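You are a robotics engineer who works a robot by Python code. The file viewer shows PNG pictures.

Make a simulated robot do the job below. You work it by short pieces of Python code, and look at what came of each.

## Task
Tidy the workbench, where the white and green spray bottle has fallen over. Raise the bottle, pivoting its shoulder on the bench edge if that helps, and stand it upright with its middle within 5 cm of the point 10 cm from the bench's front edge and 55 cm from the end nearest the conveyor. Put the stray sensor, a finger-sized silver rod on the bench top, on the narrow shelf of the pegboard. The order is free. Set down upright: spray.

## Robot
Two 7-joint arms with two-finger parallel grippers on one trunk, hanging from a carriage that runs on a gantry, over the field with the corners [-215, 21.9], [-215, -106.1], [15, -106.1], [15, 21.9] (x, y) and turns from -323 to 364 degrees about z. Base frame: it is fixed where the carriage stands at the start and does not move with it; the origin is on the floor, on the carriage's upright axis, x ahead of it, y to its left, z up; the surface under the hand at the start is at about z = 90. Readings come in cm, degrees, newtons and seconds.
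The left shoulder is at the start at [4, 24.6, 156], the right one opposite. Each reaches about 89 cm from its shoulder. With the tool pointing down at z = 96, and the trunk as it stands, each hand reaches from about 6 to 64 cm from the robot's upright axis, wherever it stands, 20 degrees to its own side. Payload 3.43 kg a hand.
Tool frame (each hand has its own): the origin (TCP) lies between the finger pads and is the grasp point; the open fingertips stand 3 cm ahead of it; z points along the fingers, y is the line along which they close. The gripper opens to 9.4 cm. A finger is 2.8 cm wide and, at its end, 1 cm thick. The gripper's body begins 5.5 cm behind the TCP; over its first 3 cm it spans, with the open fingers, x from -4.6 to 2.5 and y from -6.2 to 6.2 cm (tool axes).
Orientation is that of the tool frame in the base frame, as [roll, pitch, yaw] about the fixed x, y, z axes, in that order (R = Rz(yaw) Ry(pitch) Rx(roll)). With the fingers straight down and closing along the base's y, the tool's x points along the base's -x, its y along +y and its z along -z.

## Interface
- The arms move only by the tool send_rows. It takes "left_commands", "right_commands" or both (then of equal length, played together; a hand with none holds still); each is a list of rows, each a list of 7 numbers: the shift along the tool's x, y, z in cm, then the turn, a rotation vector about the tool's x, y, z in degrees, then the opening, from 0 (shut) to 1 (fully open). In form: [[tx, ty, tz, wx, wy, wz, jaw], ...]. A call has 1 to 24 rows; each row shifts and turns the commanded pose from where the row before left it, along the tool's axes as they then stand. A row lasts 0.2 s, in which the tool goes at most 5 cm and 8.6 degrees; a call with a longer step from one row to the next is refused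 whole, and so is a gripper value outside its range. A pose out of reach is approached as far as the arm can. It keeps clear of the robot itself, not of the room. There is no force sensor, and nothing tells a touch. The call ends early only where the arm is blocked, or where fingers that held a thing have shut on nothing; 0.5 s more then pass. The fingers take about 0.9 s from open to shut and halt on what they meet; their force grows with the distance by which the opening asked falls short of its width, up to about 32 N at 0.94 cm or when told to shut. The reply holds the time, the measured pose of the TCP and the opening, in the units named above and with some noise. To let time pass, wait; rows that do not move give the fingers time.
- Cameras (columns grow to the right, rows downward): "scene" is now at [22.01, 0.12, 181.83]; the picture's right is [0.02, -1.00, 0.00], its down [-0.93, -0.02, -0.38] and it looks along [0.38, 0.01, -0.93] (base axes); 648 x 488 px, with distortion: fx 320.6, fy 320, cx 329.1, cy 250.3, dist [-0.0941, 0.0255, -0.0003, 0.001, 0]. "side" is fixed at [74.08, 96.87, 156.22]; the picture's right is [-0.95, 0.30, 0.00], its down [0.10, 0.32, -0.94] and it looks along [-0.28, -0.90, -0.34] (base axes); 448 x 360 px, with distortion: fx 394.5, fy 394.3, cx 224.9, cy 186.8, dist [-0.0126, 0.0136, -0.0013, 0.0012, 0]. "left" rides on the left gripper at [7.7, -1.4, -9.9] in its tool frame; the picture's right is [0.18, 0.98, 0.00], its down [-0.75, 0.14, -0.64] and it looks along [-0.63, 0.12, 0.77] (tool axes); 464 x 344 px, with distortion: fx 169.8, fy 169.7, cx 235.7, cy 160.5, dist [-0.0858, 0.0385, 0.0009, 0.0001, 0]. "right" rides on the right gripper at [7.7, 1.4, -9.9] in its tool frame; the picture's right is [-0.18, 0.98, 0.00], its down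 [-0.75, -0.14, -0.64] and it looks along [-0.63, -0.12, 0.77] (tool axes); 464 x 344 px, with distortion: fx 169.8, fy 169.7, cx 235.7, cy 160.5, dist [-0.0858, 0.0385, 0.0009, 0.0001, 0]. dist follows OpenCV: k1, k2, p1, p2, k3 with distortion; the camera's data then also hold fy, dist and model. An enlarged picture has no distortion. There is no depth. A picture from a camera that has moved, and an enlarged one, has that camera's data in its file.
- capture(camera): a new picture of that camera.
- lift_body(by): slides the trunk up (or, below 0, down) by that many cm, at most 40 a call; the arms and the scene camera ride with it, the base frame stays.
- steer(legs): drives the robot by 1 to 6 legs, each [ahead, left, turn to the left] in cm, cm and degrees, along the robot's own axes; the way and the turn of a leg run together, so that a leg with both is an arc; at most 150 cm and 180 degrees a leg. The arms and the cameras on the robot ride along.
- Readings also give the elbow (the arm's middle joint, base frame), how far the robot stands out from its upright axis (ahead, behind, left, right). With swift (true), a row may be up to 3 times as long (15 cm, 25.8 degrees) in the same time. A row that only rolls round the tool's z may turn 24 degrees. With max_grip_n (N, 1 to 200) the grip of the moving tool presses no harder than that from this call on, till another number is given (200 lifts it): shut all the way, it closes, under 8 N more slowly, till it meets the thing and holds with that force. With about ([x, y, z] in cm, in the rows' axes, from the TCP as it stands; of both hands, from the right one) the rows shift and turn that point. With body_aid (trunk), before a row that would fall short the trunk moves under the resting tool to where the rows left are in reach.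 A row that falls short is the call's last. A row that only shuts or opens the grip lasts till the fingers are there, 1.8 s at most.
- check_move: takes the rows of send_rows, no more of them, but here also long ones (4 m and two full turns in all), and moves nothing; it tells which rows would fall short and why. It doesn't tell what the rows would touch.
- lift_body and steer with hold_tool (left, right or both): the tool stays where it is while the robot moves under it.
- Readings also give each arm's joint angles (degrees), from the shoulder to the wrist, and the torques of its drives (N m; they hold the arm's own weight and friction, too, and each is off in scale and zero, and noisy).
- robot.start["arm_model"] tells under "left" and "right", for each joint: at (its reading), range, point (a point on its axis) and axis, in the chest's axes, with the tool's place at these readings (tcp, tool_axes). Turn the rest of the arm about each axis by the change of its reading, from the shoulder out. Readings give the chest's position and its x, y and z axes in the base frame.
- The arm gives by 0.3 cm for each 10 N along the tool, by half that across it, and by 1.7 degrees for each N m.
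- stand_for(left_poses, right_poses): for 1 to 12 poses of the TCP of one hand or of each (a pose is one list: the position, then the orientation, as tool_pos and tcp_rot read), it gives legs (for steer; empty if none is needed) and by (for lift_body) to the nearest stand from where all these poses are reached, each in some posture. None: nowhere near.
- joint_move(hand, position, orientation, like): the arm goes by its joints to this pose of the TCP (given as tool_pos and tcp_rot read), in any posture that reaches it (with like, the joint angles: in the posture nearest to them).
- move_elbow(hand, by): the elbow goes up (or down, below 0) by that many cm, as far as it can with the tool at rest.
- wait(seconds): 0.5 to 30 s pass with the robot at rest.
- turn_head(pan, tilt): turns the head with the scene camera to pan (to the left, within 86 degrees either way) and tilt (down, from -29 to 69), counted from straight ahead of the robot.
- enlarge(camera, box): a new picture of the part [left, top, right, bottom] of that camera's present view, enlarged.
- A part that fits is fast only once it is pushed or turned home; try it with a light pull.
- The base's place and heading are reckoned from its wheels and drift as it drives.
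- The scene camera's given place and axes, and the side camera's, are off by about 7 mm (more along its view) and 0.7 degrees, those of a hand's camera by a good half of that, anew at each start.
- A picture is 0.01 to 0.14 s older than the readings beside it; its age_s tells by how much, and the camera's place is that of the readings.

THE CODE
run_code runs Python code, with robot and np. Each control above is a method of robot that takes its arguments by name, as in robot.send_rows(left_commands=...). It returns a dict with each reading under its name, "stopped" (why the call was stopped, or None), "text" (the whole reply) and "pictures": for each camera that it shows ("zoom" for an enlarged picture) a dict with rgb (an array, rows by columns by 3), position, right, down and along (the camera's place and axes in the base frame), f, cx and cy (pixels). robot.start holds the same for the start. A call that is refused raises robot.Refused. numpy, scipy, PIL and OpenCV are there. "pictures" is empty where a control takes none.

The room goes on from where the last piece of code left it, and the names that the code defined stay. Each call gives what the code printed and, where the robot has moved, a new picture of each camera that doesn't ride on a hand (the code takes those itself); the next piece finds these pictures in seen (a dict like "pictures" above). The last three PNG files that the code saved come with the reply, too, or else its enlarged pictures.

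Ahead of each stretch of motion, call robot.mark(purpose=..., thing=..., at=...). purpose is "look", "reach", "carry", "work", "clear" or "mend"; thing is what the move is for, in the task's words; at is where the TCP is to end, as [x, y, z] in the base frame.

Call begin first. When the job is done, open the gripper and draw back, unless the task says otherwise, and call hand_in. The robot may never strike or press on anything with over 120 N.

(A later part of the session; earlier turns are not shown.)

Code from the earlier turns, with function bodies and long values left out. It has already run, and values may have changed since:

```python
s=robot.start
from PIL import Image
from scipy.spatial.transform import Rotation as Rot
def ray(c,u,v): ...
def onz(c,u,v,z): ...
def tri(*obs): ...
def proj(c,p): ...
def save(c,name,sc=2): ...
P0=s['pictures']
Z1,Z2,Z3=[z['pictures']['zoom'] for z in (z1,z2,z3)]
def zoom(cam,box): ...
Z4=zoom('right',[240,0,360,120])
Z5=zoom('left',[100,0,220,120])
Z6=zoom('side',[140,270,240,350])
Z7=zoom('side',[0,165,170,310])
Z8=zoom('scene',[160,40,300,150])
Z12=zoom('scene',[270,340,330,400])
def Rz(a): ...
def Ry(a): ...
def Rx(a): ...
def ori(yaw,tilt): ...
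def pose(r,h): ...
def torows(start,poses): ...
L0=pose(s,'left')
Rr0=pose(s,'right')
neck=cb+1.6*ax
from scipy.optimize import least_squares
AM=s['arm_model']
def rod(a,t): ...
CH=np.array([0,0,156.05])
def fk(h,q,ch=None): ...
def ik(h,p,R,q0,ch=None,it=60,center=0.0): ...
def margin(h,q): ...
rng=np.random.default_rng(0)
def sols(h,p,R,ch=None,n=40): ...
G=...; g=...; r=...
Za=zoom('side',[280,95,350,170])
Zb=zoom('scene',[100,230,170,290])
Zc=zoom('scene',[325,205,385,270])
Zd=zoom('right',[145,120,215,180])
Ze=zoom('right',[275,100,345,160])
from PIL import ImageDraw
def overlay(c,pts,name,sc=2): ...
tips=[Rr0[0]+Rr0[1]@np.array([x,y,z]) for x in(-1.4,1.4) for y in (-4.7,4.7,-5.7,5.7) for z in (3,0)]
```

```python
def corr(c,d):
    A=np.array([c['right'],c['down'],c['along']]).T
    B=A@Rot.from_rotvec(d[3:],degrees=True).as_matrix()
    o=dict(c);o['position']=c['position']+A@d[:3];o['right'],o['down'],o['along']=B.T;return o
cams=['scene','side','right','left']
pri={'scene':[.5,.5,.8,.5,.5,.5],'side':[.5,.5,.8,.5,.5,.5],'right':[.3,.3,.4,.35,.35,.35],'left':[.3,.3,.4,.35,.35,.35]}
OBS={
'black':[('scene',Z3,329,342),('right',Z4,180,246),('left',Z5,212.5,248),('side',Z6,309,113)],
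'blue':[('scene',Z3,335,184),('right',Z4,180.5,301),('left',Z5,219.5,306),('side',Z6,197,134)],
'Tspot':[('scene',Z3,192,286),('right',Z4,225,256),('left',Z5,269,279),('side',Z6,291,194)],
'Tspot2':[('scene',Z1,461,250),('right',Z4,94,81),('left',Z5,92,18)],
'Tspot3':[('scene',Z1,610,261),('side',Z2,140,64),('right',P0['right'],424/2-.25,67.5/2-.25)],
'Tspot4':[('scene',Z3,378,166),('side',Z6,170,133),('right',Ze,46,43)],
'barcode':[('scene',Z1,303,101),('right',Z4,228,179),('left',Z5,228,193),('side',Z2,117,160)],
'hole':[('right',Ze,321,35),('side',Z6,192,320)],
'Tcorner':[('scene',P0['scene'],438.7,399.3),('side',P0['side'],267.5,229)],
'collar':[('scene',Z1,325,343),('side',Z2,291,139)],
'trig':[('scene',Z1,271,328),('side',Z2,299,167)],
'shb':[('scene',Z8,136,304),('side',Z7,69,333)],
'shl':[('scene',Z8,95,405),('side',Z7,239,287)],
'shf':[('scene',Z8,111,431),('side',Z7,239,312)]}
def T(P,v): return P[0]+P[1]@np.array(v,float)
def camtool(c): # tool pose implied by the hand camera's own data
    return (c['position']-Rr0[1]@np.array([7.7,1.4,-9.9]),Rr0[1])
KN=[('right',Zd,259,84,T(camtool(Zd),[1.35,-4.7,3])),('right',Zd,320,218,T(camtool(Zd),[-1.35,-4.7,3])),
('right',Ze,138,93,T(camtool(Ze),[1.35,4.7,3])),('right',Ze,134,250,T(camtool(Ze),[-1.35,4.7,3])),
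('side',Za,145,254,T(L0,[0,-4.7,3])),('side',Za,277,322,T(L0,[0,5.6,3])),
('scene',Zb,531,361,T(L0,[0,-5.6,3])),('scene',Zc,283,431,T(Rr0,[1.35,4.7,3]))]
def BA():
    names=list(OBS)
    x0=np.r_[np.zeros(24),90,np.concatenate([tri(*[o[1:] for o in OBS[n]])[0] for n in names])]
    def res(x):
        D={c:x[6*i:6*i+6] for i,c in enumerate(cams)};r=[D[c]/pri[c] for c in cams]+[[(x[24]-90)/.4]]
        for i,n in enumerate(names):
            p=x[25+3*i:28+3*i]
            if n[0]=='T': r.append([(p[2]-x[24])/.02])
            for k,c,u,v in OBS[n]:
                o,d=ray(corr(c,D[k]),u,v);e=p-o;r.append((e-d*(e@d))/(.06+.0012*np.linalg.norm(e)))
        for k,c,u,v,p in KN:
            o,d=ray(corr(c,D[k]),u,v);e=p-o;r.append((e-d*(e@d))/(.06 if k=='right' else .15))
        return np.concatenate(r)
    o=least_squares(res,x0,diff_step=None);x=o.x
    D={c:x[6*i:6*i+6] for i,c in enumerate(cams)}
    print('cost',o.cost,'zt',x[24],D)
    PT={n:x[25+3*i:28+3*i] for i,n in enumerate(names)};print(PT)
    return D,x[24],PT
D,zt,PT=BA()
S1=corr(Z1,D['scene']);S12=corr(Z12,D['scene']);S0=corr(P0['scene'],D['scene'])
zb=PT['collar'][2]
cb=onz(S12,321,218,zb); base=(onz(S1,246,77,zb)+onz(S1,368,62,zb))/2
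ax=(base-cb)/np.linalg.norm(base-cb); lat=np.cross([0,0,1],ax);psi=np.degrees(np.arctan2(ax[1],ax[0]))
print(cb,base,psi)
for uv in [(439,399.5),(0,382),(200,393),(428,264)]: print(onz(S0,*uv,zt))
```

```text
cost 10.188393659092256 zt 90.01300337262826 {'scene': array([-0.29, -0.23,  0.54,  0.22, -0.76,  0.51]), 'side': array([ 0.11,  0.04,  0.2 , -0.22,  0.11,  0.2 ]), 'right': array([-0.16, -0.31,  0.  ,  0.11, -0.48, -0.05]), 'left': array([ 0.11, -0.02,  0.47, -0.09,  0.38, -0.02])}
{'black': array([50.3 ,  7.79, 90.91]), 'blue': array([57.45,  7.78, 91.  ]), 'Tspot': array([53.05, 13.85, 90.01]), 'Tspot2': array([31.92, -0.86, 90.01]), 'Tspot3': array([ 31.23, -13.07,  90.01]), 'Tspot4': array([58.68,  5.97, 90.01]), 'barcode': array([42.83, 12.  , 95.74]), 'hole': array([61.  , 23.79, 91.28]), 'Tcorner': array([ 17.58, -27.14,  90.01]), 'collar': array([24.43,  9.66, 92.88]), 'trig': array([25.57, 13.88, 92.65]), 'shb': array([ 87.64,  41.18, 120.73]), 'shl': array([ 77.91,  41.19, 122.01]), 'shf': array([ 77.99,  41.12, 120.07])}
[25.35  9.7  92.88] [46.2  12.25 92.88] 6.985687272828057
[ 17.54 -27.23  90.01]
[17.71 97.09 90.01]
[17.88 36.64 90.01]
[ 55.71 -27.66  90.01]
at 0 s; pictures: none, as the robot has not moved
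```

```python
neck=cb+1.7*ax
TG=np.array([27.7,27.2,90.])
for tilt in (20,30):
  for y2 in (-45,-65):
    G=ori(psi,tilt);g=neck-0.9*G[:,2]
    E=ori(y2,tilt-90);e=TG+[0,0,19.3]-.9*E[:,2]
    Sg=ori(0,30);sp=np.array([53.5,7.8,93.6]);Sh=ori(25,30)
    ps=[(g-9*G[:,2],G,.5),(g,G,.5),(g+[2,0,10],ori(7,tilt-30),.5),(g+[6,0,17],ori(7,tilt-55),.5),(g+[6,8,20],ori(y2/2,tilt-80),.5),(e+[0,0,3],E,.5),(e,E,.5),(e-9*E[:,2],E,.5),(sp-9*Sg[:,2],Sg,.5),(sp,Sg,.5),(np.array([66,5,125]),Sh,.5),(np.array([76,0,128]),Sh,.5),(np.array([81.5,0,128]),Sh,.5),(np.array([81.5,0,124.3]),Sh,.5)]
    r=robot.check_move(right_commands=torows(Rr0,ps));print(tilt,y2,r['text'])
    q=AM['right']['at'].copy();p,R=Rr0
    for (p2,R2,_) in ps:
        rv=Rot.from_matrix(R.T@R2).as_rotvec()
        for t in np.linspace(0,1,15)[1:]:
            q,er=ik('right',p+(p2-p)*t,R@Rot.from_rotvec(rv*t).as_matrix(),q,center=.1)
        p,R=p2,R2
        if y2==-45 and tilt==30: print(q.round(0),round(er,3),fk('right',q)[2][3].round(0),fk('right',q)[2][5].round(0))
```

```text
20 -45 right hand would fall short: row 4, 10, 11, 12, 13, 14 (row 4: joint 2, 7 at its end (1 is at the shoulder); short by 1.8 cm and 6.0 degrees; no clear posture reaches the last pose from here; with body_aid the robot looks for a place from which the rows are in reach)
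20 -65 right hand would fall short: row 4, 10, 11, 12, 13, 14 (row 4: joint 2, 7 at its end (1 is at the shoulder); short by 1.8 cm and 6.0 degrees; no clear posture reaches the last pose from here; with body_aid the robot looks for a place from which the rows are in reach)
30 -45 right hand would fall short: row 10, 11, 12, 13, 14 (row 10: joint 2, 3, 7 at its end (1 is at the shoulder); short by 9.0 cm and 0.0 degrees; no clear posture reaches the last pose from here; with body_aid the robot looks for a place from which the rows are in reach)
[  56.  -20. -129.   88.  -77.  -59. -155.] 0.0 [ 29. -11. 137.] [ 13.   8. 118.]
[  56.  -23. -141.   73.  -51.  -50. -172.] 0.012 [ 28. -10. 137.] [ 17.   8. 110.]
[  79.  -19. -131.   85.  -52.   -7. -172.] 0.0 [ 34. -12. 148.] [ 29.  10. 123.]
[  94.  -23. -140.   75.  -36.   40. -172.] 0.0 [ 35. -10. 156.] [ 41.  11. 128.]
[  81.  -18. -131.   58.  -29.   59. -150.] 0.0 [ 35. -12. 149.] [ 46.  12. 126.]
[  68.  -14. -118.   60.  -23.   41. -136.] 0.0 [ 33. -14. 143.] [ 40.  15. 122.]
[  64.  -17. -120.   53.  -22.   43. -138.] 0.0 [ 32. -12. 141.] [ 40.  15. 119.]
[  73.   -7. -118.   63.  -23.   47. -137.] 0.0 [ 35. -18. 145.] [ 45.  10. 124.]
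[  79.  -22. -145.   66.  -44.  -22. -170.] 0.05 [ 34. -10. 148.] [ 39.   8. 119.]
[  70.  -22. -145.   55.  -43.  -24. -170.] 0.274 [ 32. -10. 143.] [ 39.   8. 115.]
[ 120.  -19. -145.   85.  -31.   -3. -170.] 0.41 [ 33. -12. 169.] [ 48.   6. 143.]
[ 118.  -13. -145.   78.  -32.   -1. -170.] 0.622 [ 34. -15. 169.] [ 54.   3. 146.]
[ 114.  -12. -145.   70.  -30.    2. -170.] 0.727 [ 35. -16. 167.] [ 57.   2. 146.]
[ 110.  -12. -145.   69.  -31.   -1. -170.] 0.748 [ 36. -16. 165.] [ 57.   2. 143.]
30 -65 right hand would fall short: row 10, 11, 12, 13, 14 (row 10: joint 2, 3, 7 at its end (1 is at the shoulder); short by 9.0 cm and 0.0 degrees; no clear posture reaches the last pose from here; with body_aid the robot looks for a place from which the rows are in reach)
at 0 s; pictures: scene, side
```

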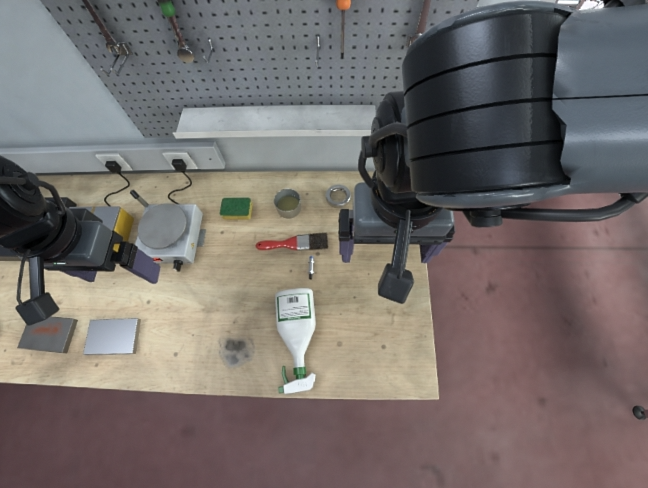

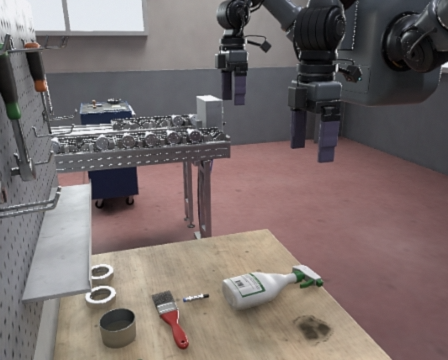

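```python
def seq(tilt=28,y2=-45,ys=8,yawS=10,tS=35):
    G=ori(psi,tilt);g=neck-0.9*G[:,2]
    E=ori(y2,tilt-90);e=TG+[0,0,19.3]-.9*E[:,2]
    Sg=ori(0,tS);sp=np.array([52.5,7.8,93.6]);Sh=ori(yawS,tS)
    return [(g-9*G[:,2],G,.5),(g,G,.5),(g+[2,0,10],ori(7,tilt-30),.5),(g+[6,0,17],ori(7,tilt-55),.5),(g+[6,8,20],ori(y2/2,tilt-80),.5),(e+[0,0,3],E,.5),(e,E,.5),(e-9*E[:,2],E,.5),(sp-9*Sg[:,2],Sg,.5),(sp,Sg,.5),(np.array([66,ys,125]),Sh,.5),(np.array([81.5,ys,128]),Sh,.5),(np.array([81.5,ys,124.3]),Sh,.5)]
def simul(b,ps,verbose=False):
    B=Rz(b[2]);o=np.array([b[0],b[1],b[3]])
    q=AM['right']['at'].copy();p,R=Rr0;ms=[];mx=0
    for (p2,R2,_) in ps:
        p2=B.T@(p2-o);R2=B.T@R2
        rv=Rot.from_matrix(R.T@R2).as_rotvec()
        for t in np.linspace(0,1,9)[1:]:
            q,er=ik('right',p+(p2-p)*t,R@Rot.from_rotvec(rv*t).as_matrix(),q,center=.15,it=15)
        mx=max(mx,er);ms.append(round(margin('right',q)))
        p,R=p2,R2
        if verbose: print(q.round(0),round(er,3),(B@fk('right',q)[2][3]+o).round(0),(B@fk('right',q)[2][5]+o).round(0))
    return round(mx,3),ms
for b in [(x,y,h,0) for x in (0,4,8) for y in (10,20) for h in (0,15,30)]:
    print(b,simul(b,seq()))
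```

```text
(0, 10, 0, 0) (np.float64(0.572), [4, 0, 0, 0, 15, 26, 24, 27, 2, 2, 2, 2, 2])
(0, 10, 15, 0) (np.float64(0.465), [0, 5, 2, 0, 17, 32, 29, 28, 3, 0, 0, 0, 0])
(0, 10, 30, 0) (np.float64(0.441), [2, 8, 7, 0, 15, 30, 27, 26, 4, 0, 0, 0, 0])
(0, 20, 0, 0) (np.float64(0.634), [1, 0, 0, 0, 9, 26, 23, 22, 2, 2, 2, 2, 2])
(0, 20, 15, 0) (np.float64(0.587), [5, 0, 0, 0, 9, 25, 21, 19, 1, 1, 1, 1, 1])
(0, 20, 30, 0) (np.float64(0.596), [1, 1, 0, 0, 7, 22, 19, 16, 0, 0, 0, 0, 0])
(4, 10, 0, 0) (np.float64(0.446), [3, 2, 0, 0, 17, 28, 26, 28, 1, 1, 1, 1, 1])
(4, 10, 15, 0) (np.float64(0.386), [3, 7, 6, 1, 17, 31, 28, 27, 7, 0, 0, 0, 0])
(4, 10, 30, 0) (np.float64(0.362), [2, 8, 13, 1, 16, 29, 26, 26, 12, 0, 0, 0, 0])
(4, 20, 0, 0) (np.float64(0.596), [2, 1, 1, 1, 11, 26, 22, 21, 2, 2, 2, 2, 2])
(4, 20, 15, 0) (np.float64(0.504), [6, 2, 0, 0, 10, 24, 20, 18, 0, 0, 0, 0, 0])
(4, 20, 30, 0) (np.float64(0.556), [6, 4, 0, 0, 8, 21, 18, 16, 1, 1, 1, 1, 1])
(8, 10, 0, 0) (np.float64(0.374), [1, 3, 1, 0, 17, 29, 27, 27, 3, 1, 1, 1, 1])
(8, 10, 15, 0) (np.float64(0.317), [4, 8, 10, 1, 17, 29, 27, 27, 10, 0, 0, 0, 0])
(8, 10, 30, 0) (np.float64(0.327), [3, 1, 19, 3, 16, 27, 25, 25, 13, 2, 1, 1, 1])
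(8, 20, 0, 0) (np.float64(0.495), [2, 2, 0, 0, 11, 25, 21, 19, 2, 2, 2, 2, 2])
(8, 20, 15, 0) (np.float64(0.443), [1, 2, 3, 0, 10, 22, 19, 18, 1, 1, 1, 1, 1])
(8, 20, 30, 0) (np.float64(0.419), [0, 4, 4, 1, 9, 20, 16, 15, 0, 0, 0, 0, 0])
at 0 s; pictures: none, as the robot has not moved
```

```python
ps=seq(tilt=28,y2=50,ys=17,yawS=-15,tS=40)
qs=AM['left']['at']
out=[]
for q in sols('left',ps[0][0],ps[0][1],n=120):
    F=[fk('left',qs+(q-qs)*t) for t in np.linspace(0,1,21)]
    P=np.array([f[0] for f in F]);d=(P[-1]-P[0]);d/=np.linalg.norm(d)
    dev=np.linalg.norm(np.cross(P-P[0],d),axis=1).max();ln=np.linalg.norm(np.diff(P,axis=0),axis=1).sum()
    rot=sum(Rot.from_matrix(a[1].T@b[1]).magnitude() for a,b in zip(F,F[1:]))
    out.append((q,dev,ln,np.degrees(rot),P[10],F[-1][2][3]))
last=-999
for o in sorted(out,key=lambda o:o[0][2]):
    if o[0][2]-last>5: print(o[0].round(0),round(o[1]),round(o[2]),round(o[3]),o[4].round(0),o[5].round(0));last=o[0][2]
def simL(q,ps,ch=None):
    p,R=fk('left',q,ch)[:2]
    for (p2,R2,_) in ps:
        rv=Rot.from_matrix(R.T@R2).as_rotvec()
        for t in np.linspace(0,1,9)[1:]:
            q,er=ik('left',p+(p2-p)*t,R@Rot.from_rotvec(rv*t).as_matrix(),q,ch,center=.1,it=20)
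        p,R=p2,R2
        print(q.round(0),round(er,3),round(margin('left',q)),fk('left',q,ch)[2][3].round(0),fk('left',q,ch)[2][5].round(0))
simL(ik('left',ps[0][0],ps[0][1],[14,35,-87,110,11,-70,84])[0],ps)
print(robot.check_move(left_commands=torows(L0,ps[8:]))['text'])
print(robot.check_move(right_commands=torows(Rr0,seq(ys=-8,yawS=-10)[8:]))['text'])
```

```text
[  68.  -11. -147.  111.  -77.  -57. -121.] 14 78 360 [ 22.  19. 108.] [ 33.  16. 141.]
[  64.   -5. -140.  110.  -82.  -62. -126.] 16 73 359 [ 22.  23. 108.] [ 33.  20. 139.]
[  40.   25. -132.  112.   68.  -85.   67.] 17 64 97 [ 44.  31. 115.] [ 23.  37. 130.]
[  44.   30. -126.  116.   20.  -85.  107.] 16 63 76 [ 39.  32. 113.] [ 24.  40. 133.]
[  43.   31. -118.  116.  -13.  -85.  133.] 17 63 72 [ 36.  34. 112.] [ 24.  40. 133.]
[  41.   30. -111.  115.  -39.  -85.  153.] 18 65 77 [ 33.  36. 111.] [ 23.  39. 132.]
[  38.   22. -105.  110.  -83.  -85. -167.] 22 72 355 [ 26.  39. 110.] [ 23.  35. 130.]
[-17.  20. -66. 112.  72. -54.   2.] 17 62 126 [ 45.  32. 120.] [ -4.  34. 124.]
[-23.  16. -58. 112.  68. -50.  -2.] 17 61 128 [ 45.  31. 120.] [ -8.  32. 125.]
[-30.  11. -50. 113.  62. -46.  -7.] 16 60 131 [ 44.  31. 120.] [-11.  29. 126.]
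[-35.   5. -43. 114.  57. -42. -12.] 15 59 133 [ 43.  30. 120.] [-14.  25. 127.]
[-41.  -4. -35. 114.  49. -38. -19.] 14 58 137 [ 42.  29. 119.] [-16.  21. 129.]
[-48. -16. -25. 115.  39. -33. -27.] 13 56 141 [ 40.  29. 119.] [-18.  14. 132.]
[  43.   28. -130.  115.   44.  -85.   87.] 0.0 17 [ 24.  38. 132.] [ 14.   8. 118.]
[  24.   31. -105.   98.   31.  -69.   81.] 0.0 42 [ 16.  40. 128.] [ 18.   9. 110.]
[-17.   1. -17. 111. -31. -97.  55.] 0.0 18 [ -3.  24. 123.] [ 29.  10. 123.]
[  -7.   -3.  -20.  105.    3. -114.   24.] 0.232 1 [  3.  22. 122.] [ 37.  10. 125.]
[ -10.   -3.  -20.  102.    3. -114.   24.] 0.765 1 [  1.  22. 122.] [ 36.  10. 122.]
[ -23.   -3.   -6.  117.    3. -114.   46.] 0.914 1 [ -6.  22. 124.] [ 30.  20. 124.]
[ -16.   -3.   -2.  105.    3. -114.   40.] 0.854 1 [ -2.  23. 123.] [ 34.  22. 119.]
[  -9.   -3.   -2.  103.    3. -114.   40.] 0.987 1 [  2.  23. 122.] [ 38.  22. 122.]
[  4.  14. -50.  89.  31. -51.  24.] 0.0 37 [  8.  30. 123.] [ 35.   8. 115.]
[ 13.   6. -47.  64.  20. -38.  32.] 0.0 29 [ 13.  26. 123.] [ 40.   8. 108.]
[ 27.   2.  -1.  89. -42. -73.  30.] 0.0 25 [ 22.  26. 127.] [ 54.  20. 140.]
[ 59.   3. -11.  39. -28. -54.  21.] 0.0 26 [ 35.  26. 141.] [ 70.  20. 143.]
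[ 59.   3. -14.  34. -26. -48.  21.] 0.0 26 [ 35.  26. 141.] [ 70.  20. 139.]
left hand would fall short: row 1, 2, 3, 4, 5 (row 1: joint 1, 2, 7 at its end (1 is at the shoulder); short by 24.2 cm and 20.0 degrees; another posture of the arm reaches the last pose; with body_aid the robot looks for a place from which the rows are in reach)
right hand would fall short: row 2, 3, 4, 5 (row 2: joint 2, 3, 7 at its end (1 is at the shoulder); short by 7.7 cm and 0.0 degrees; the last pose is in reach with the trunk moved by -5.0 cm; with body_aid the robot looks for a place from which the rows are in reach)
at 0 s; pictures: scene, side
```

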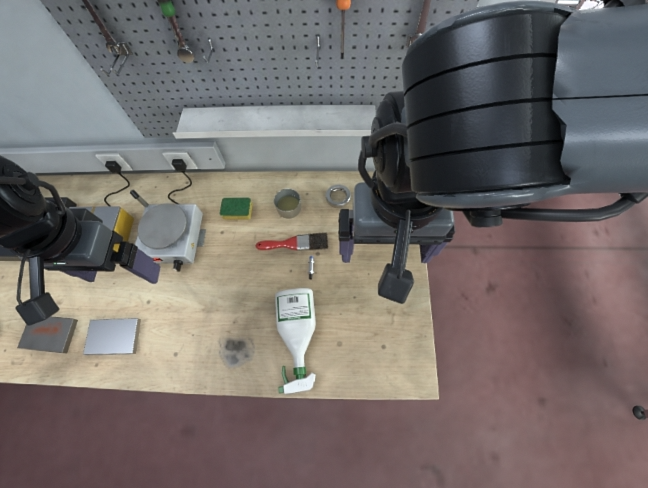

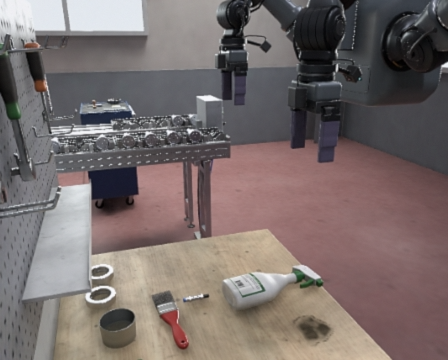

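```python
def seq2(tilt=28,y2=-55,ys=16,yawS=-10,tS=20):
    G=ori(psi,tilt);g=neck-0.9*G[:,2]
    E=ori(y2,tilt-90);e=TG+[0,0,19.3]-.9*E[:,2]
    Sg=ori(0,tS);sp=np.array([53,7.8,93.5]);Sh=ori(yawS,tS)
    return [(sp-9*Sg[:,2],Sg,.5),(sp,Sg,.5),(np.array([66,ys,127]),Sh,.5),(np.array([81.8,ys,128.5]),Sh,.5),(np.array([81.8,ys,124.3]),Sh,.5),(np.array([70,ys,129]),Sh,.5),
      (g-9*G[:,2],G,.5),(g,G,.5),(g+[2,0,10],ori(7,tilt-30),.5),(g+[6,2,17],ori(-5,tilt-55),.5),(g+[6,8,20],ori(y2/2,tilt-80),.5),(e+[0,0,3],E,.5),(e,E,.5),(e-9*E[:,2],E,.5)]
def chk(b,ps):
    B=Rz(b[2]);o=np.array([b[0],b[1],b[3]])
    return robot.check_move(right_commands=torows(Rr0,[(B.T@(p-o),B.T@R,j) for p,R,j in ps]))['text'][:170]
for b in [(14,0,0,0),(14,10,0,0),(14,0,20,0),(14,8,20,0),(14,0,35,0),(10,5,35,0),(14,8,20,-6)]:
    for ys in (16,-8):
        print(b,ys,chk(b,seq2(ys=ys)),simul(b,seq2(ys=ys)))
Zf=zoom('scene',[290,0,450,120]);Zg=zoom('side',[0,30,130,200])
```

```text
(14, 0, 0, 0) 16 right hand would fall short: row 2, 3, 4, 5, 6, 7, 8 (row 2: joint 2, 3, 7 at its end (1 is at the shoulder); short by 0.8 cm and 0.0 degrees; another posture of the arm  (np.float64(0.262), [4, 0, 0, 0, 0, 0, 0, 2, 5, 8, 18, 20, 19, 31])
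(14, 0, 0, 0) -8 right hand would fall short: row 2, 4, 5, 6, 7, 8, 9 (row 2: joint 2, 3, 7 at its end (1 is at the shoulder); short by 0.8 cm and 0.0 degrees; another posture of the arm  (np.float64(0.149), [4, 0, 0, 0, 0, 2, 3, 2, 5, 8, 18, 20, 19, 31])
(14, 10, 0, 0) 16 right hand would fall short: row 2, 4, 5, 7, 8 (row 2: joint 3, 7 at its end (1 is at the shoulder); short by 2.9 cm and 0.0 degrees; another posture of the arm reaches t (np.float64(0.166), [4, 0, 5, 0, 0, 6, 2, 5, 8, 7, 18, 29, 26, 28])
(14, 10, 0, 0) -8 right hand would fall short: row 2, 3, 4, 5, 6, 7, 8 (row 2: joint 3, 7 at its end (1 is at the shoulder); short by 2.9 cm and 0.0 degrees; another posture of the arm rea (np.float64(0.255), [4, 0, 0, 0, 0, 0, 6, 6, 8, 7, 18, 29, 26, 28])
(14, 0, 20, 0) 16 right hand would fall short: row 7, 8 (row 7: joint 2, 5 at its end (1 is at the shoulder); short by 16.2 cm and 6.0 degrees; another posture of the arm reaches the last  (np.float64(0.224), [10, 5, 11, 0, 0, 14, 1, 5, 10, 19, 26, 34, 32, 34])
(14, 0, 20, 0) -8 right hand would fall short: row 4, 5, 6, 7, 8, 9 (row 4: joint 3, 7 at its end (1 is at the shoulder); short by 5.6 cm and 0.0 degrees; another posture of the arm reache (np.float64(0.213), [10, 5, 8, 1, 1, 4, 3, 6, 9, 19, 26, 34, 32, 34])
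(14, 8, 20, 0) 16 right hand would fall short: row 7, 8 (row 7: joint 2, 5 at its end (1 is at the shoulder); short by 15.1 cm and 6.0 degrees; another posture of the arm reaches the last  (np.float64(0.236), [8, 3, 12, 2, 0, 13, 4, 4, 14, 17, 22, 28, 26, 27])
(14, 8, 20, 0) -8 right hand would fall short: row 4, 5, 6, 7, 8 (row 4: joint 3, 7 at its end (1 is at the shoulder); short by 14.8 cm and 0.0 degrees; another posture of the arm reaches  (np.float64(0.236), [8, 3, 0, 0, 0, 0, 5, 5, 14, 17, 22, 28, 26, 27])
(14, 0, 35, 0) 16 right hand would fall short: row 7, 8 (row 7: joint 2, 5 at its end (1 is at the shoulder); short by 13.5 cm and 5.0 degrees; another posture of the arm reaches the last  (np.float64(0.259), [10, 13, 6, 3, 2, 15, 6, 6, 14, 25, 28, 32, 31, 28])
(14, 0, 35, 0) -8 right hand would fall short: row 4, 5, 6, 7, 8 (row 4: joint 3, 7 at its end (1 is at the shoulder); short by 7.1 cm and 0.0 degrees; another posture of the arm reaches t (np.float64(0.253), [10, 13, 1, 0, 0, 5, 5, 5, 14, 25, 28, 32, 31, 28])
(10, 5, 35, 0) 16 right hand would fall short: row 7, 8 (row 7: joint 2, 5 at its end (1 is at the shoulder); short by 9.3 cm and 4.0 degrees; another posture of the arm reaches the last p (np.float64(0.179), [9, 5, 8, 1, 0, 13, 4, 1, 19, 19, 23, 30, 28, 25])
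(10, 5, 35, 0) -8 right hand would fall short: row 3, 4, 5, 6, 7, 8 (row 3: joint 3, 7 at its end (1 is at the shoulder); short by 1.3 cm and 0.0 degrees; another posture of the arm reache (np.float64(0.353), [9, 5, 1, 1, 1, 1, 4, 4, 21, 19, 23, 30, 28, 25])
(14, 8, 20, -6) 16 right hand would fall short: row 7, 8, 9 (row 7: the arm would meet the robot's body; short by 18.3 cm and 7.0 degrees; another posture of the arm reaches the last pose;  (np.float64(0.322), [10, 7, 10, 2, 0, 13, 4, 1, 14, 19, 25, 25, 29, 19])
(14, 8, 20, -6) -8 right hand would fall short: row 4, 5, 6, 7, 8, 9 (row 4: joint 3, 7 at its end (1 is at the shoulder); short by 14.4 cm and 0.0 degrees; another posture of the arm reach (np.float64(0.379), [10, 7, 2, 2, 2, 2, 4, 4, 15, 19, 25, 25, 29, 19])
at 0 s; pictures: scene, side, 061_zoom.png, 062_zoom.png
```

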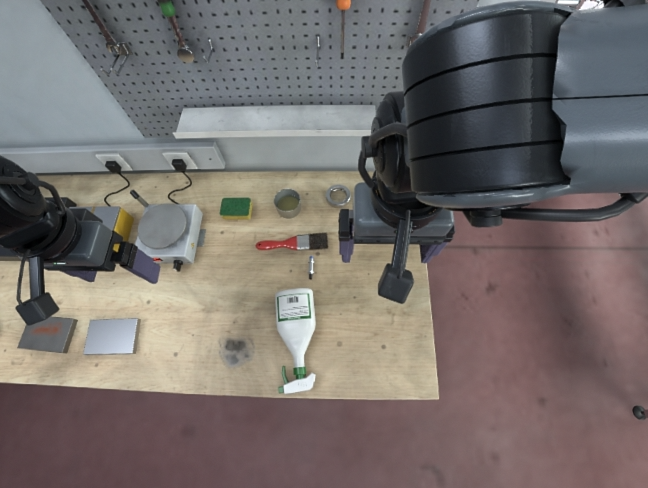

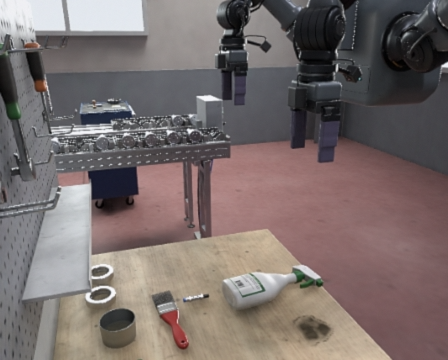

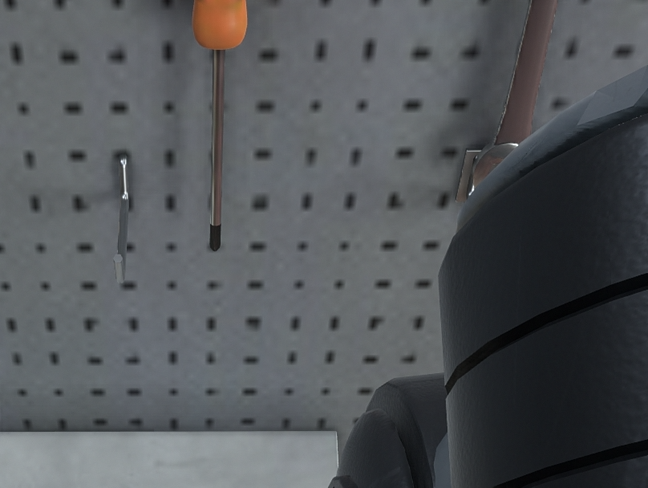

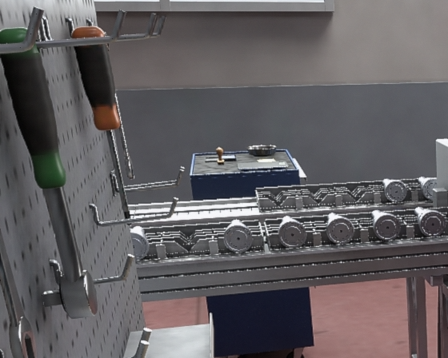

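```python
def seq3(tilt=25,y2=-70,ys=16,yawS=20,tS=40):
    G=ori(psi,tilt);g=neck-0.9*G[:,2]
    E=ori(y2,tilt-90);e=TG+[0,0,19.3]-.9*E[:,2]
    Sg=ori(-180,-tS);sp=np.array([52.3,7.8,93.4]);Sh=ori(-180+yawS,-tS)
    return [(g-9*G[:,2],G,.5),(g,G,.5),(g+[2,0,10],ori(7,tilt-30),.5),(g+[6,2,17],ori(-5,tilt-55),.5),(g+[6,8,20],ori(y2/2,tilt-80),.5),(e+[0,0,3],E,.5),(e,E,.5),(e-9*E[:,2],E,.5),
     (sp-9*Sg[:,2],Sg,.5),(sp,Sg,.5),(np.array([66,ys-4,127]),Sh,.5),(np.array([81.2,ys,128.5]),Sh,.5),(np.array([81.2,ys,124.3]),Sh,.5),(np.array([70,ys-4,131]),Sh,.5)]
for b in [(0,0,0,0),(10,0,0,0),(6,10,0,0),(8,15,0,0),(3,8,15,0),(5,10,15,0),(0,10,25,0),(0,0,25,0)]:
    print(b,chk(b,seq3()),simul(b,seq3()))
simul((3,8,15,0),seq3(),True)
```

```text
(0, 0, 0, 0) right hand would fall short: row 12, 13, 14 (row 12: joint 2 at its end (1 is at the shoulder); short by 6.8 cm and 0.0 degrees; another posture of the arm reaches the la (np.float64(0.234), [3, 1, 0, 2, 15, 24, 22, 36, 27, 14, 18, 4, 4, 14])
(10, 0, 0, 0) right hand would fall short: row 1, 2 (row 1: the arm would meet the robot's body; short by 15.2 cm and 8.0 degrees; another posture of the arm reaches the last pose; wit (np.float64(0.15), [2, 1, 1, 4, 21, 26, 25, 35, 28, 22, 19, 5, 4, 19])
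(6, 10, 0, 0) every row is in reach (np.float64(0.0), [3, 3, 0, 1, 20, 33, 30, 31, 44, 36, 26, 17, 16, 17])
(8, 15, 0, 0) every row is in reach (np.float64(0.046), [5, 0, 0, 0, 17, 29, 26, 26, 43, 45, 19, 25, 27, 9])
(3, 8, 15, 0) every row is in reach (np.float64(0.0), [3, 9, 4, 3, 22, 34, 32, 32, 41, 45, 32, 32, 34, 9])
(5, 10, 15, 0) every row is in reach (np.float64(0.0), [0, 8, 5, 4, 20, 31, 29, 29, 32, 48, 29, 34, 38, 0])
(0, 10, 25, 0) every row is in reach (np.float64(0.0), [1, 8, 4, 1, 19, 33, 31, 30, 43, 55, 12, 39, 42, 4])
(0, 0, 25, 0) every row is in reach (np.float64(0.0), [3, 15, 7, 7, 26, 39, 37, 37, 41, 41, 35, 34, 35, 16])
[  64.  -17. -141.  107.  -81.  -51. -119.] 0.0 [ 37.   4. 140.] [ 15.   8. 119.]
[  56.   -4. -138.   92.  -57.  -59. -157.] 0.0 [ 38.  -4. 135.] [ 19.   9. 111.]
[  74.   10. -126.  107.  -55.  -21. -168.] 0.0 [ 45. -10. 145.] [ 30.  10. 123.]
[  82.   17. -121.  100.  -53.   17. -169.] 0.0 [ 47. -14. 150.] [ 42.  11. 127.]
[  72.   27. -112.   96.  -36.   30. -150.] 0.0 [ 45. -20. 145.] [ 45.   9. 125.]
[  49.   30. -102.  104.  -10.    1. -138.] 0.0 [ 39. -22. 135.] [ 34.  10. 121.]
[  47.   28. -103.   99.   -8.    4. -140.] 0.0 [ 38. -22. 134.] [ 34.  10. 118.]
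[  51.   42. -103.  110.  -11.    7. -140.] 0.0 [ 38. -29. 138.] [ 37.   3. 122.]
[  24.   28.  -87.   93.   43.  -69. -120.] 0.0 [ 29. -24. 127.] [ 34.   8. 115.]
[  23.   22.  -78.   73.   24.  -56. -107.] 0.0 [ 29. -21. 126.] [ 40.   8. 108.]
[  28.    9.  -17.   98.  -49.  -80. -117.] 0.0 [ 32. -14. 128.] [ 55.   8. 142.]
[  58.    9.  -34.   54.  -39.  -57. -118.] 0.0 [ 43. -11. 140.] [ 70.  12. 143.]
[  60.   11.  -45.   50.  -38.  -48. -111.] 0.0 [ 44. -11. 141.] [ 70.  12. 139.]
[ 48.  18. -30.  87. -75. -67. -81.] 0.0 [ 41. -17. 136.] [ 59.   8. 146.]
at 0 s; pictures: scene, side
```

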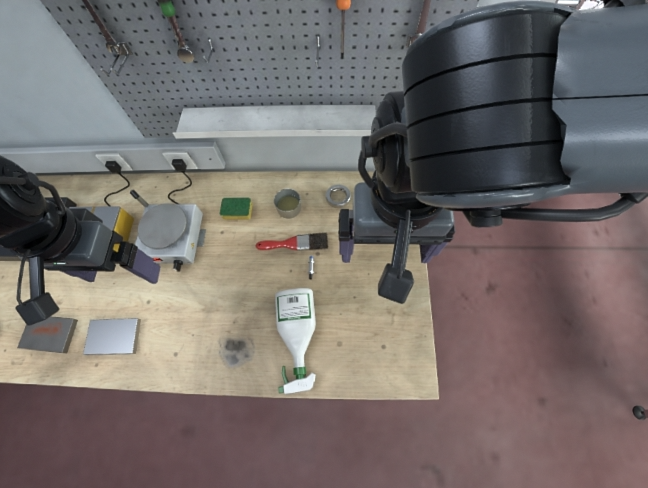

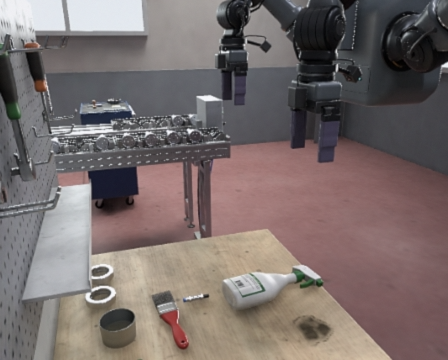

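```python
from scipy.interpolate import CubicSpline,PchipInterpolator
from scipy.spatial.transform import RotationSpline
def sample(fn,vmax=4.2,wmax=7.5,ramp=2,nmin=2):
    # fn(t)->(p,R,jaw); rows spaced by effort, eased at both ends
    ts=np.linspace(0,1,401);F=[fn(t) for t in ts]
    c=np.r_[0,np.cumsum([max(np.linalg.norm(b[0]-a[0])/vmax,np.degrees(Rot.from_matrix(a[1].T@b[1]).magnitude())/wmax,1e-9) for a,b in zip(F,F[1:])])]
    n=nmin
    while True:
        w=np.array([min(1,(i+1)/(ramp+1),(n-i)/(ramp+1)) for i in range(n)])
        if w.sum()>=c[-1]:break
        n+=1
    return [fn(t) for t in np.interp(np.cumsum(w)/w.sum()*c[-1],c,ts)]
def bez(P,t):
    P=[np.array(p,float) for p in P]
    while len(P)>1:P=[a+(b-a)*t for a,b in zip(P,P[1:])]
    return P[0]
def slerp(A,B,t): return A@Rot.from_rotvec(Rot.from_matrix(A.T@B).as_rotvec()*np.clip(t,0,1)).as_matrix()
def line(a,b,via=(),t0=0,t1=1): return lambda t:(bez([a[0],*via,b[0]],t),slerp(a[1],b[1],(t-t0)/(t1-t0)),a[2]+(b[2]-a[2])*t)
def show(r):
    print(r['stopped'],{k:r[k] for k in r if k.startswith('right') or k in('time','robot x, y, heading','chest position')})
def go(ps,**kw):
    global cur,last
    assert len(ps)<=24,len(ps)
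    rows=torows(cur,ps)
    t=robot.check_move(right_commands=rows)['text']
    assert 'every row is in reach' in t,t
    last=robot.send_rows(right_commands=rows,**kw);show(last)
    m=pose(last,'right');cur=ps[-1]
    print('err',m[0]-cur[0],Rot.from_matrix(m[1]@cur[1].T).as_rotvec(degrees=True))
    if last['stopped']: print(last['text']);cur=(*m,cur[2])
    return last
TILT=25
G=ori(psi,TILT);g=neck-0.9*G[:,2]
robot.mark(purpose='reach',thing='spray bottle',at=g.round(1).tolist())
last=robot.steer(legs=[[0,0,25]]);print(last['text'])
assert not last['stopped']
cur=(*pose(last,'right'),1.0)
pre=(g-8.5*G[:,2],G,.46)
ps=sample(line(cur,pre,via=[g-17*G[:,2]],t1=.9));print(len(ps))
go(ps)
C1=robot.capture(camera='right')['pictures']['right'];save(C1,'r.png')
```

```text
time: 1.8
left_tool_pos: [19.44, 45.27, 139.23]
left_tcp_rot: [-180.0, -0.1, -155.3]
left_grip_width: 9.43
left_joint angles: [-24.3, 126.0, 28.8, 130.6, -67.3, 23.8, 152.0]
left_joint torques: [9.21, 10.64, 8.61, -4.23, -0.06, -0.09, -0.11]
left_elbow: [-7.87, 52.76, 174.16]
right_tool_pos: [37.7, 10.5, 143.78]
right_tcp_rot: [-179.9, 0.0, -155.2]
right_grip_width: 9.41
right_joint angles: [135.7, 18.9, -114.9, 118.1, -61.8, 33.9, -171.9]
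right_joint torques: [15.1, 0.46, 6.32, -4.72, 0.1, -0.13, 0.07]
right_elbow: [39.29, -18.05, 178.68]
trunk travel left (down, up): [-71.3, 6.8]
robot x, y, heading: [-0.14, 0.08, 24.8]
stands out: [43.4, 9.4, 59.4, 40.0]
chest position: [-0.08, -0.04, 156.09]
chest axes: [[0.9078, 0.4193, 0.0], [-0.4193, 0.9078, 0.0], [0.0, 0.0, 1.0]]
head pan, tilt: [1.1, 67.9]
13
None {'time': 4.9, 'right_tool_pos': [23.25, 9.6, 101.42], 'right_tcp_rot': [179.9, 25.0, -173.1], 'right_grip_width': 4.31, 'right_joint angles': [66.8, -15.2, -135.4, 97.7, -76.5, -44.1, -125.4], 'right_joint torques': [13.24, -5.49, 5.48, 3.25, -0.59, -0.36, 0.06], 'right_elbow': [35.08, 1.35, 141.21], "right joints allow a turn about the tool's z of": [300.0, -50.0], 'robot x, y, heading': [-0.14, 0.08, 24.8], 'chest position': [-0.08, -0.04, 156.12]}
err [0.15 0.18 0.02] [ 0.09  0.01 -0.04]
at 5 s; pictures: scene, side, r.png
```

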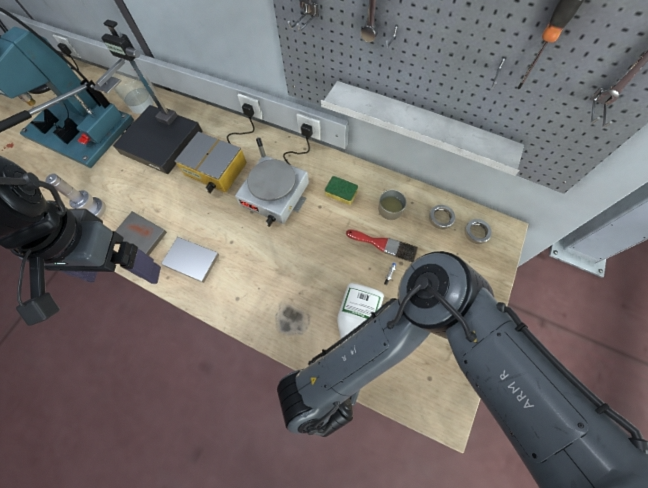

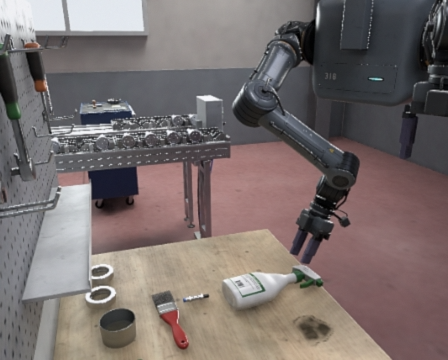

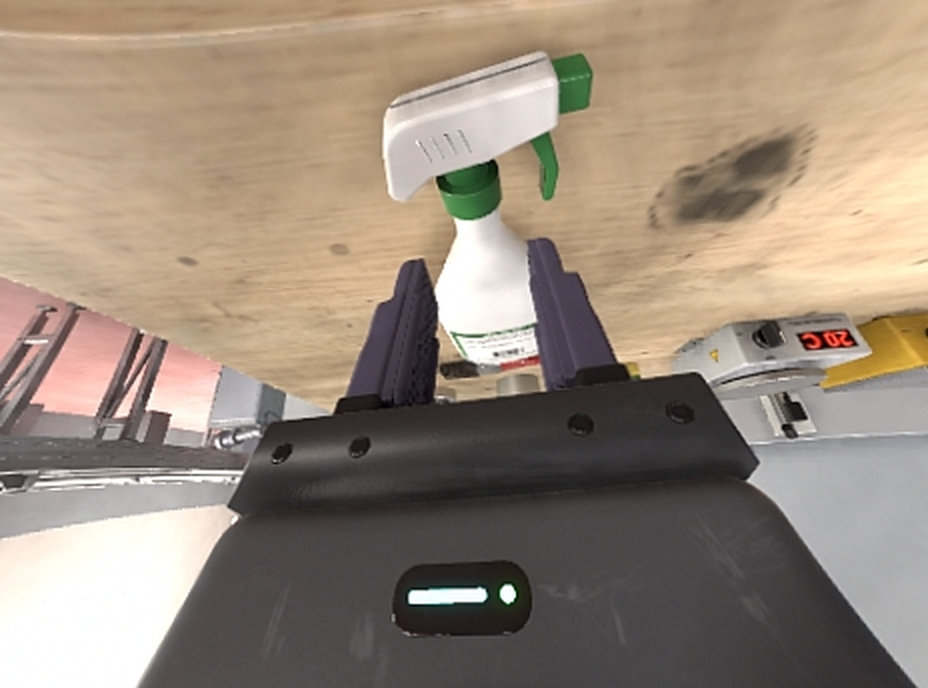

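```python
H1=zoom('right',[170,15,310,135]);H1c=corr(H1,D['right'])
up=np.array([0,0,1.])
ring=lambda c,r:[c+r*(np.cos(a)*lat+np.sin(a)*up) for a in np.linspace(0,np.pi,9)]
overlay(H1c,ring(cb,1.62)+ring(cb-1.8*ax,1.62)+[PT['trig']],'a.png')
Sd=zoom('side',[275,220,345,295])
M=pose(last,'right')
overlay(corr(Sd,D['side']),[T(M,[x,y,3]) for x in(-1.4,1.4) for y in(-2.15,3.15)]+ring(cb,1.62),'b.png')
overlay(corr(C1,D['right']),[PT[k] for k in PT],'c.png',3)
SC1=seen['scene']
```

```text
at 5 s; pictures: a.png, b.png, c.png
```

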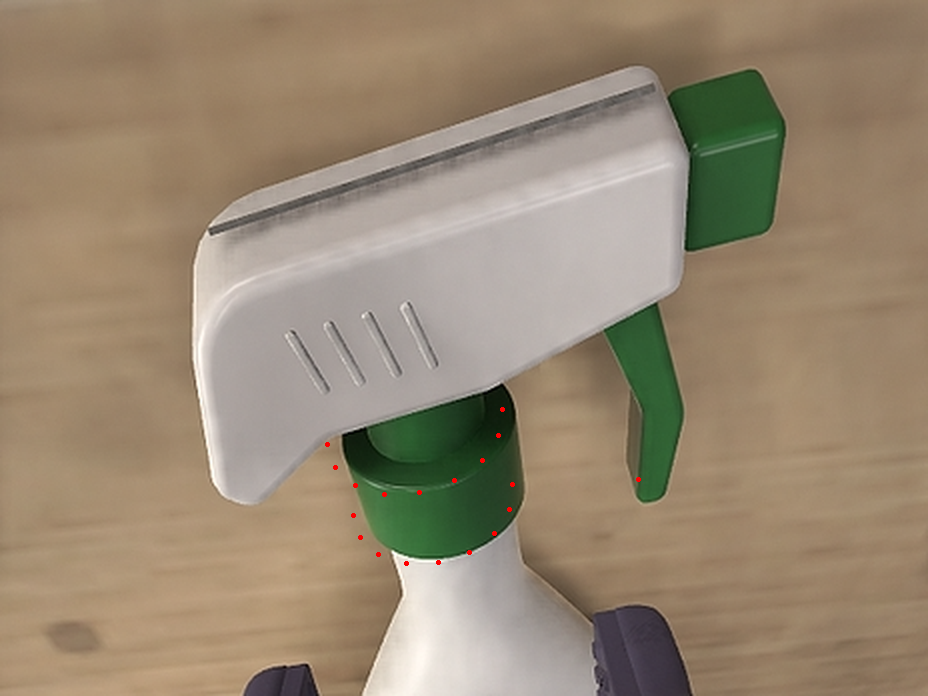

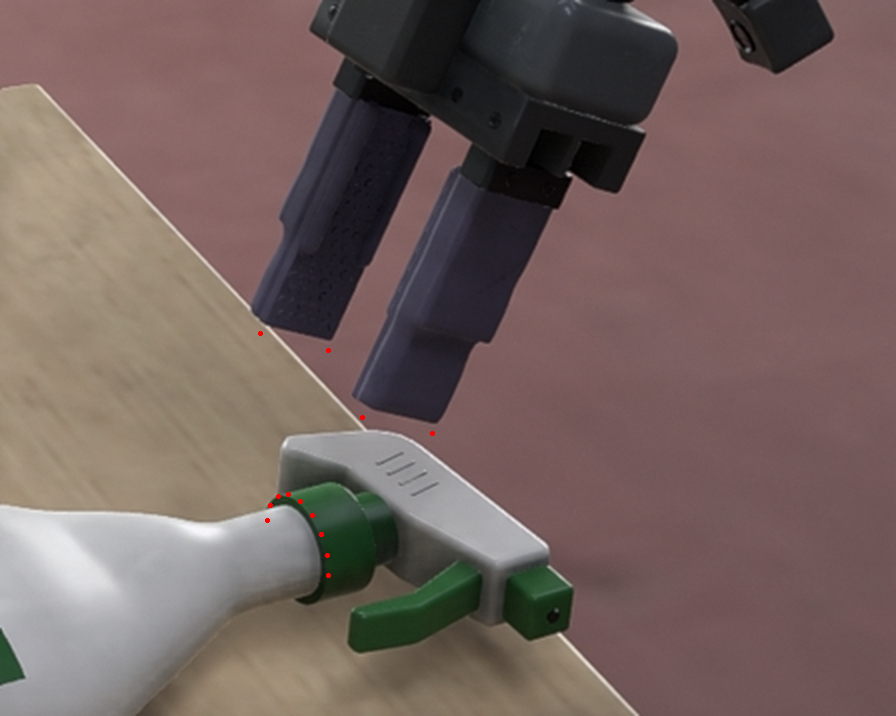

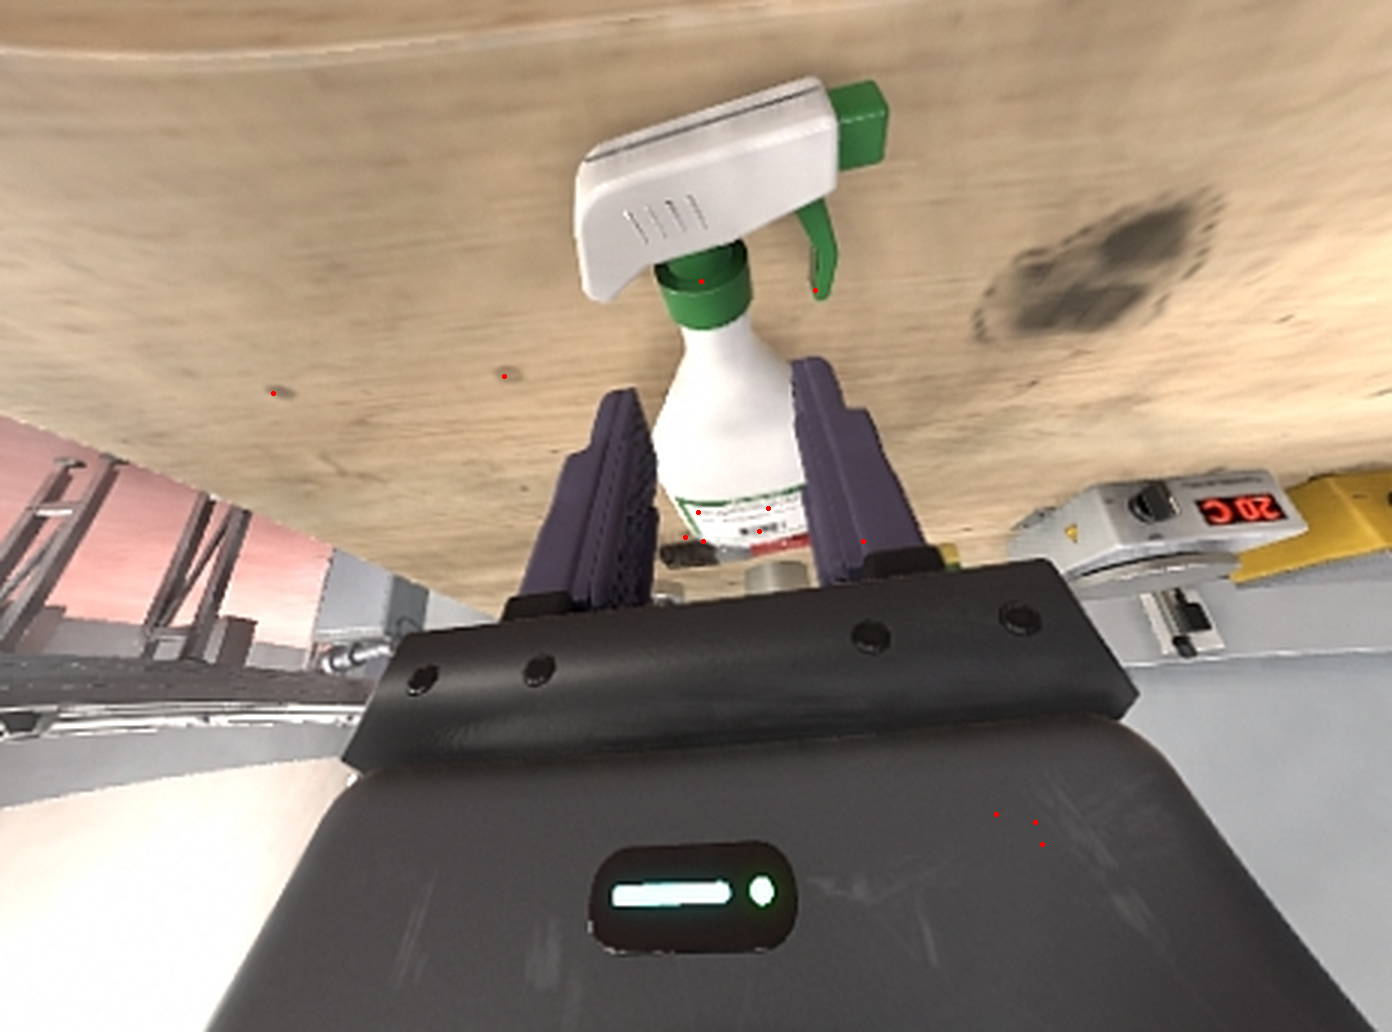

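```python
rs=[robot.capture(camera='right') for i in range(6)]
print(rs[0].keys())
cp=np.mean([r['pictures']['right']['position'] for r in rs],0);print(cp,H1['position'],T(cur,[7.7,1.4,-9.9]))
g=g+0.12*lat+0.1*G[:,2]
ps=sample(line(cur,(g,G,.44)),vmax=2.5)
go(ps+[(g,G,0.0)])
C2=robot.capture(camera='right')['pictures']['right'];save(C2,'r.png')
save(zoom('side',[215,215,345,320]),'b.png')
```

```text
dict_keys(['stopped', 'text', 'taken', 'pictures'])
[ 11.73   9.7  107.18] [ 11.73   9.7  107.18] [ 11.85   9.45 107.12]
None {'time': 7.4, 'right_tool_pos': [26.64, 10.04, 93.59], 'right_tcp_rot': [179.9, 24.8, -173.2], 'right_grip_width': 3.22, 'right_joint angles': [57.0, -6.3, -133.3, 82.4, -59.6, -50.9, -153.3], 'right_joint torques': [13.17, -6.29, 5.59, 2.61, -0.24, -0.54, 0.04], 'right_elbow': [35.58, -3.86, 136.01], "right joints allow a turn about the tool's z of": [360.0, -30.0], 'robot x, y, heading': [-0.14, 0.08, 24.8], 'chest position': [-0.08, -0.05, 156.09]}
err [-0.05  0.06 -0.02] [ 0.07  0.21 -0.14]
at 7 s; pictures: scene, side, r.png, b.png
```

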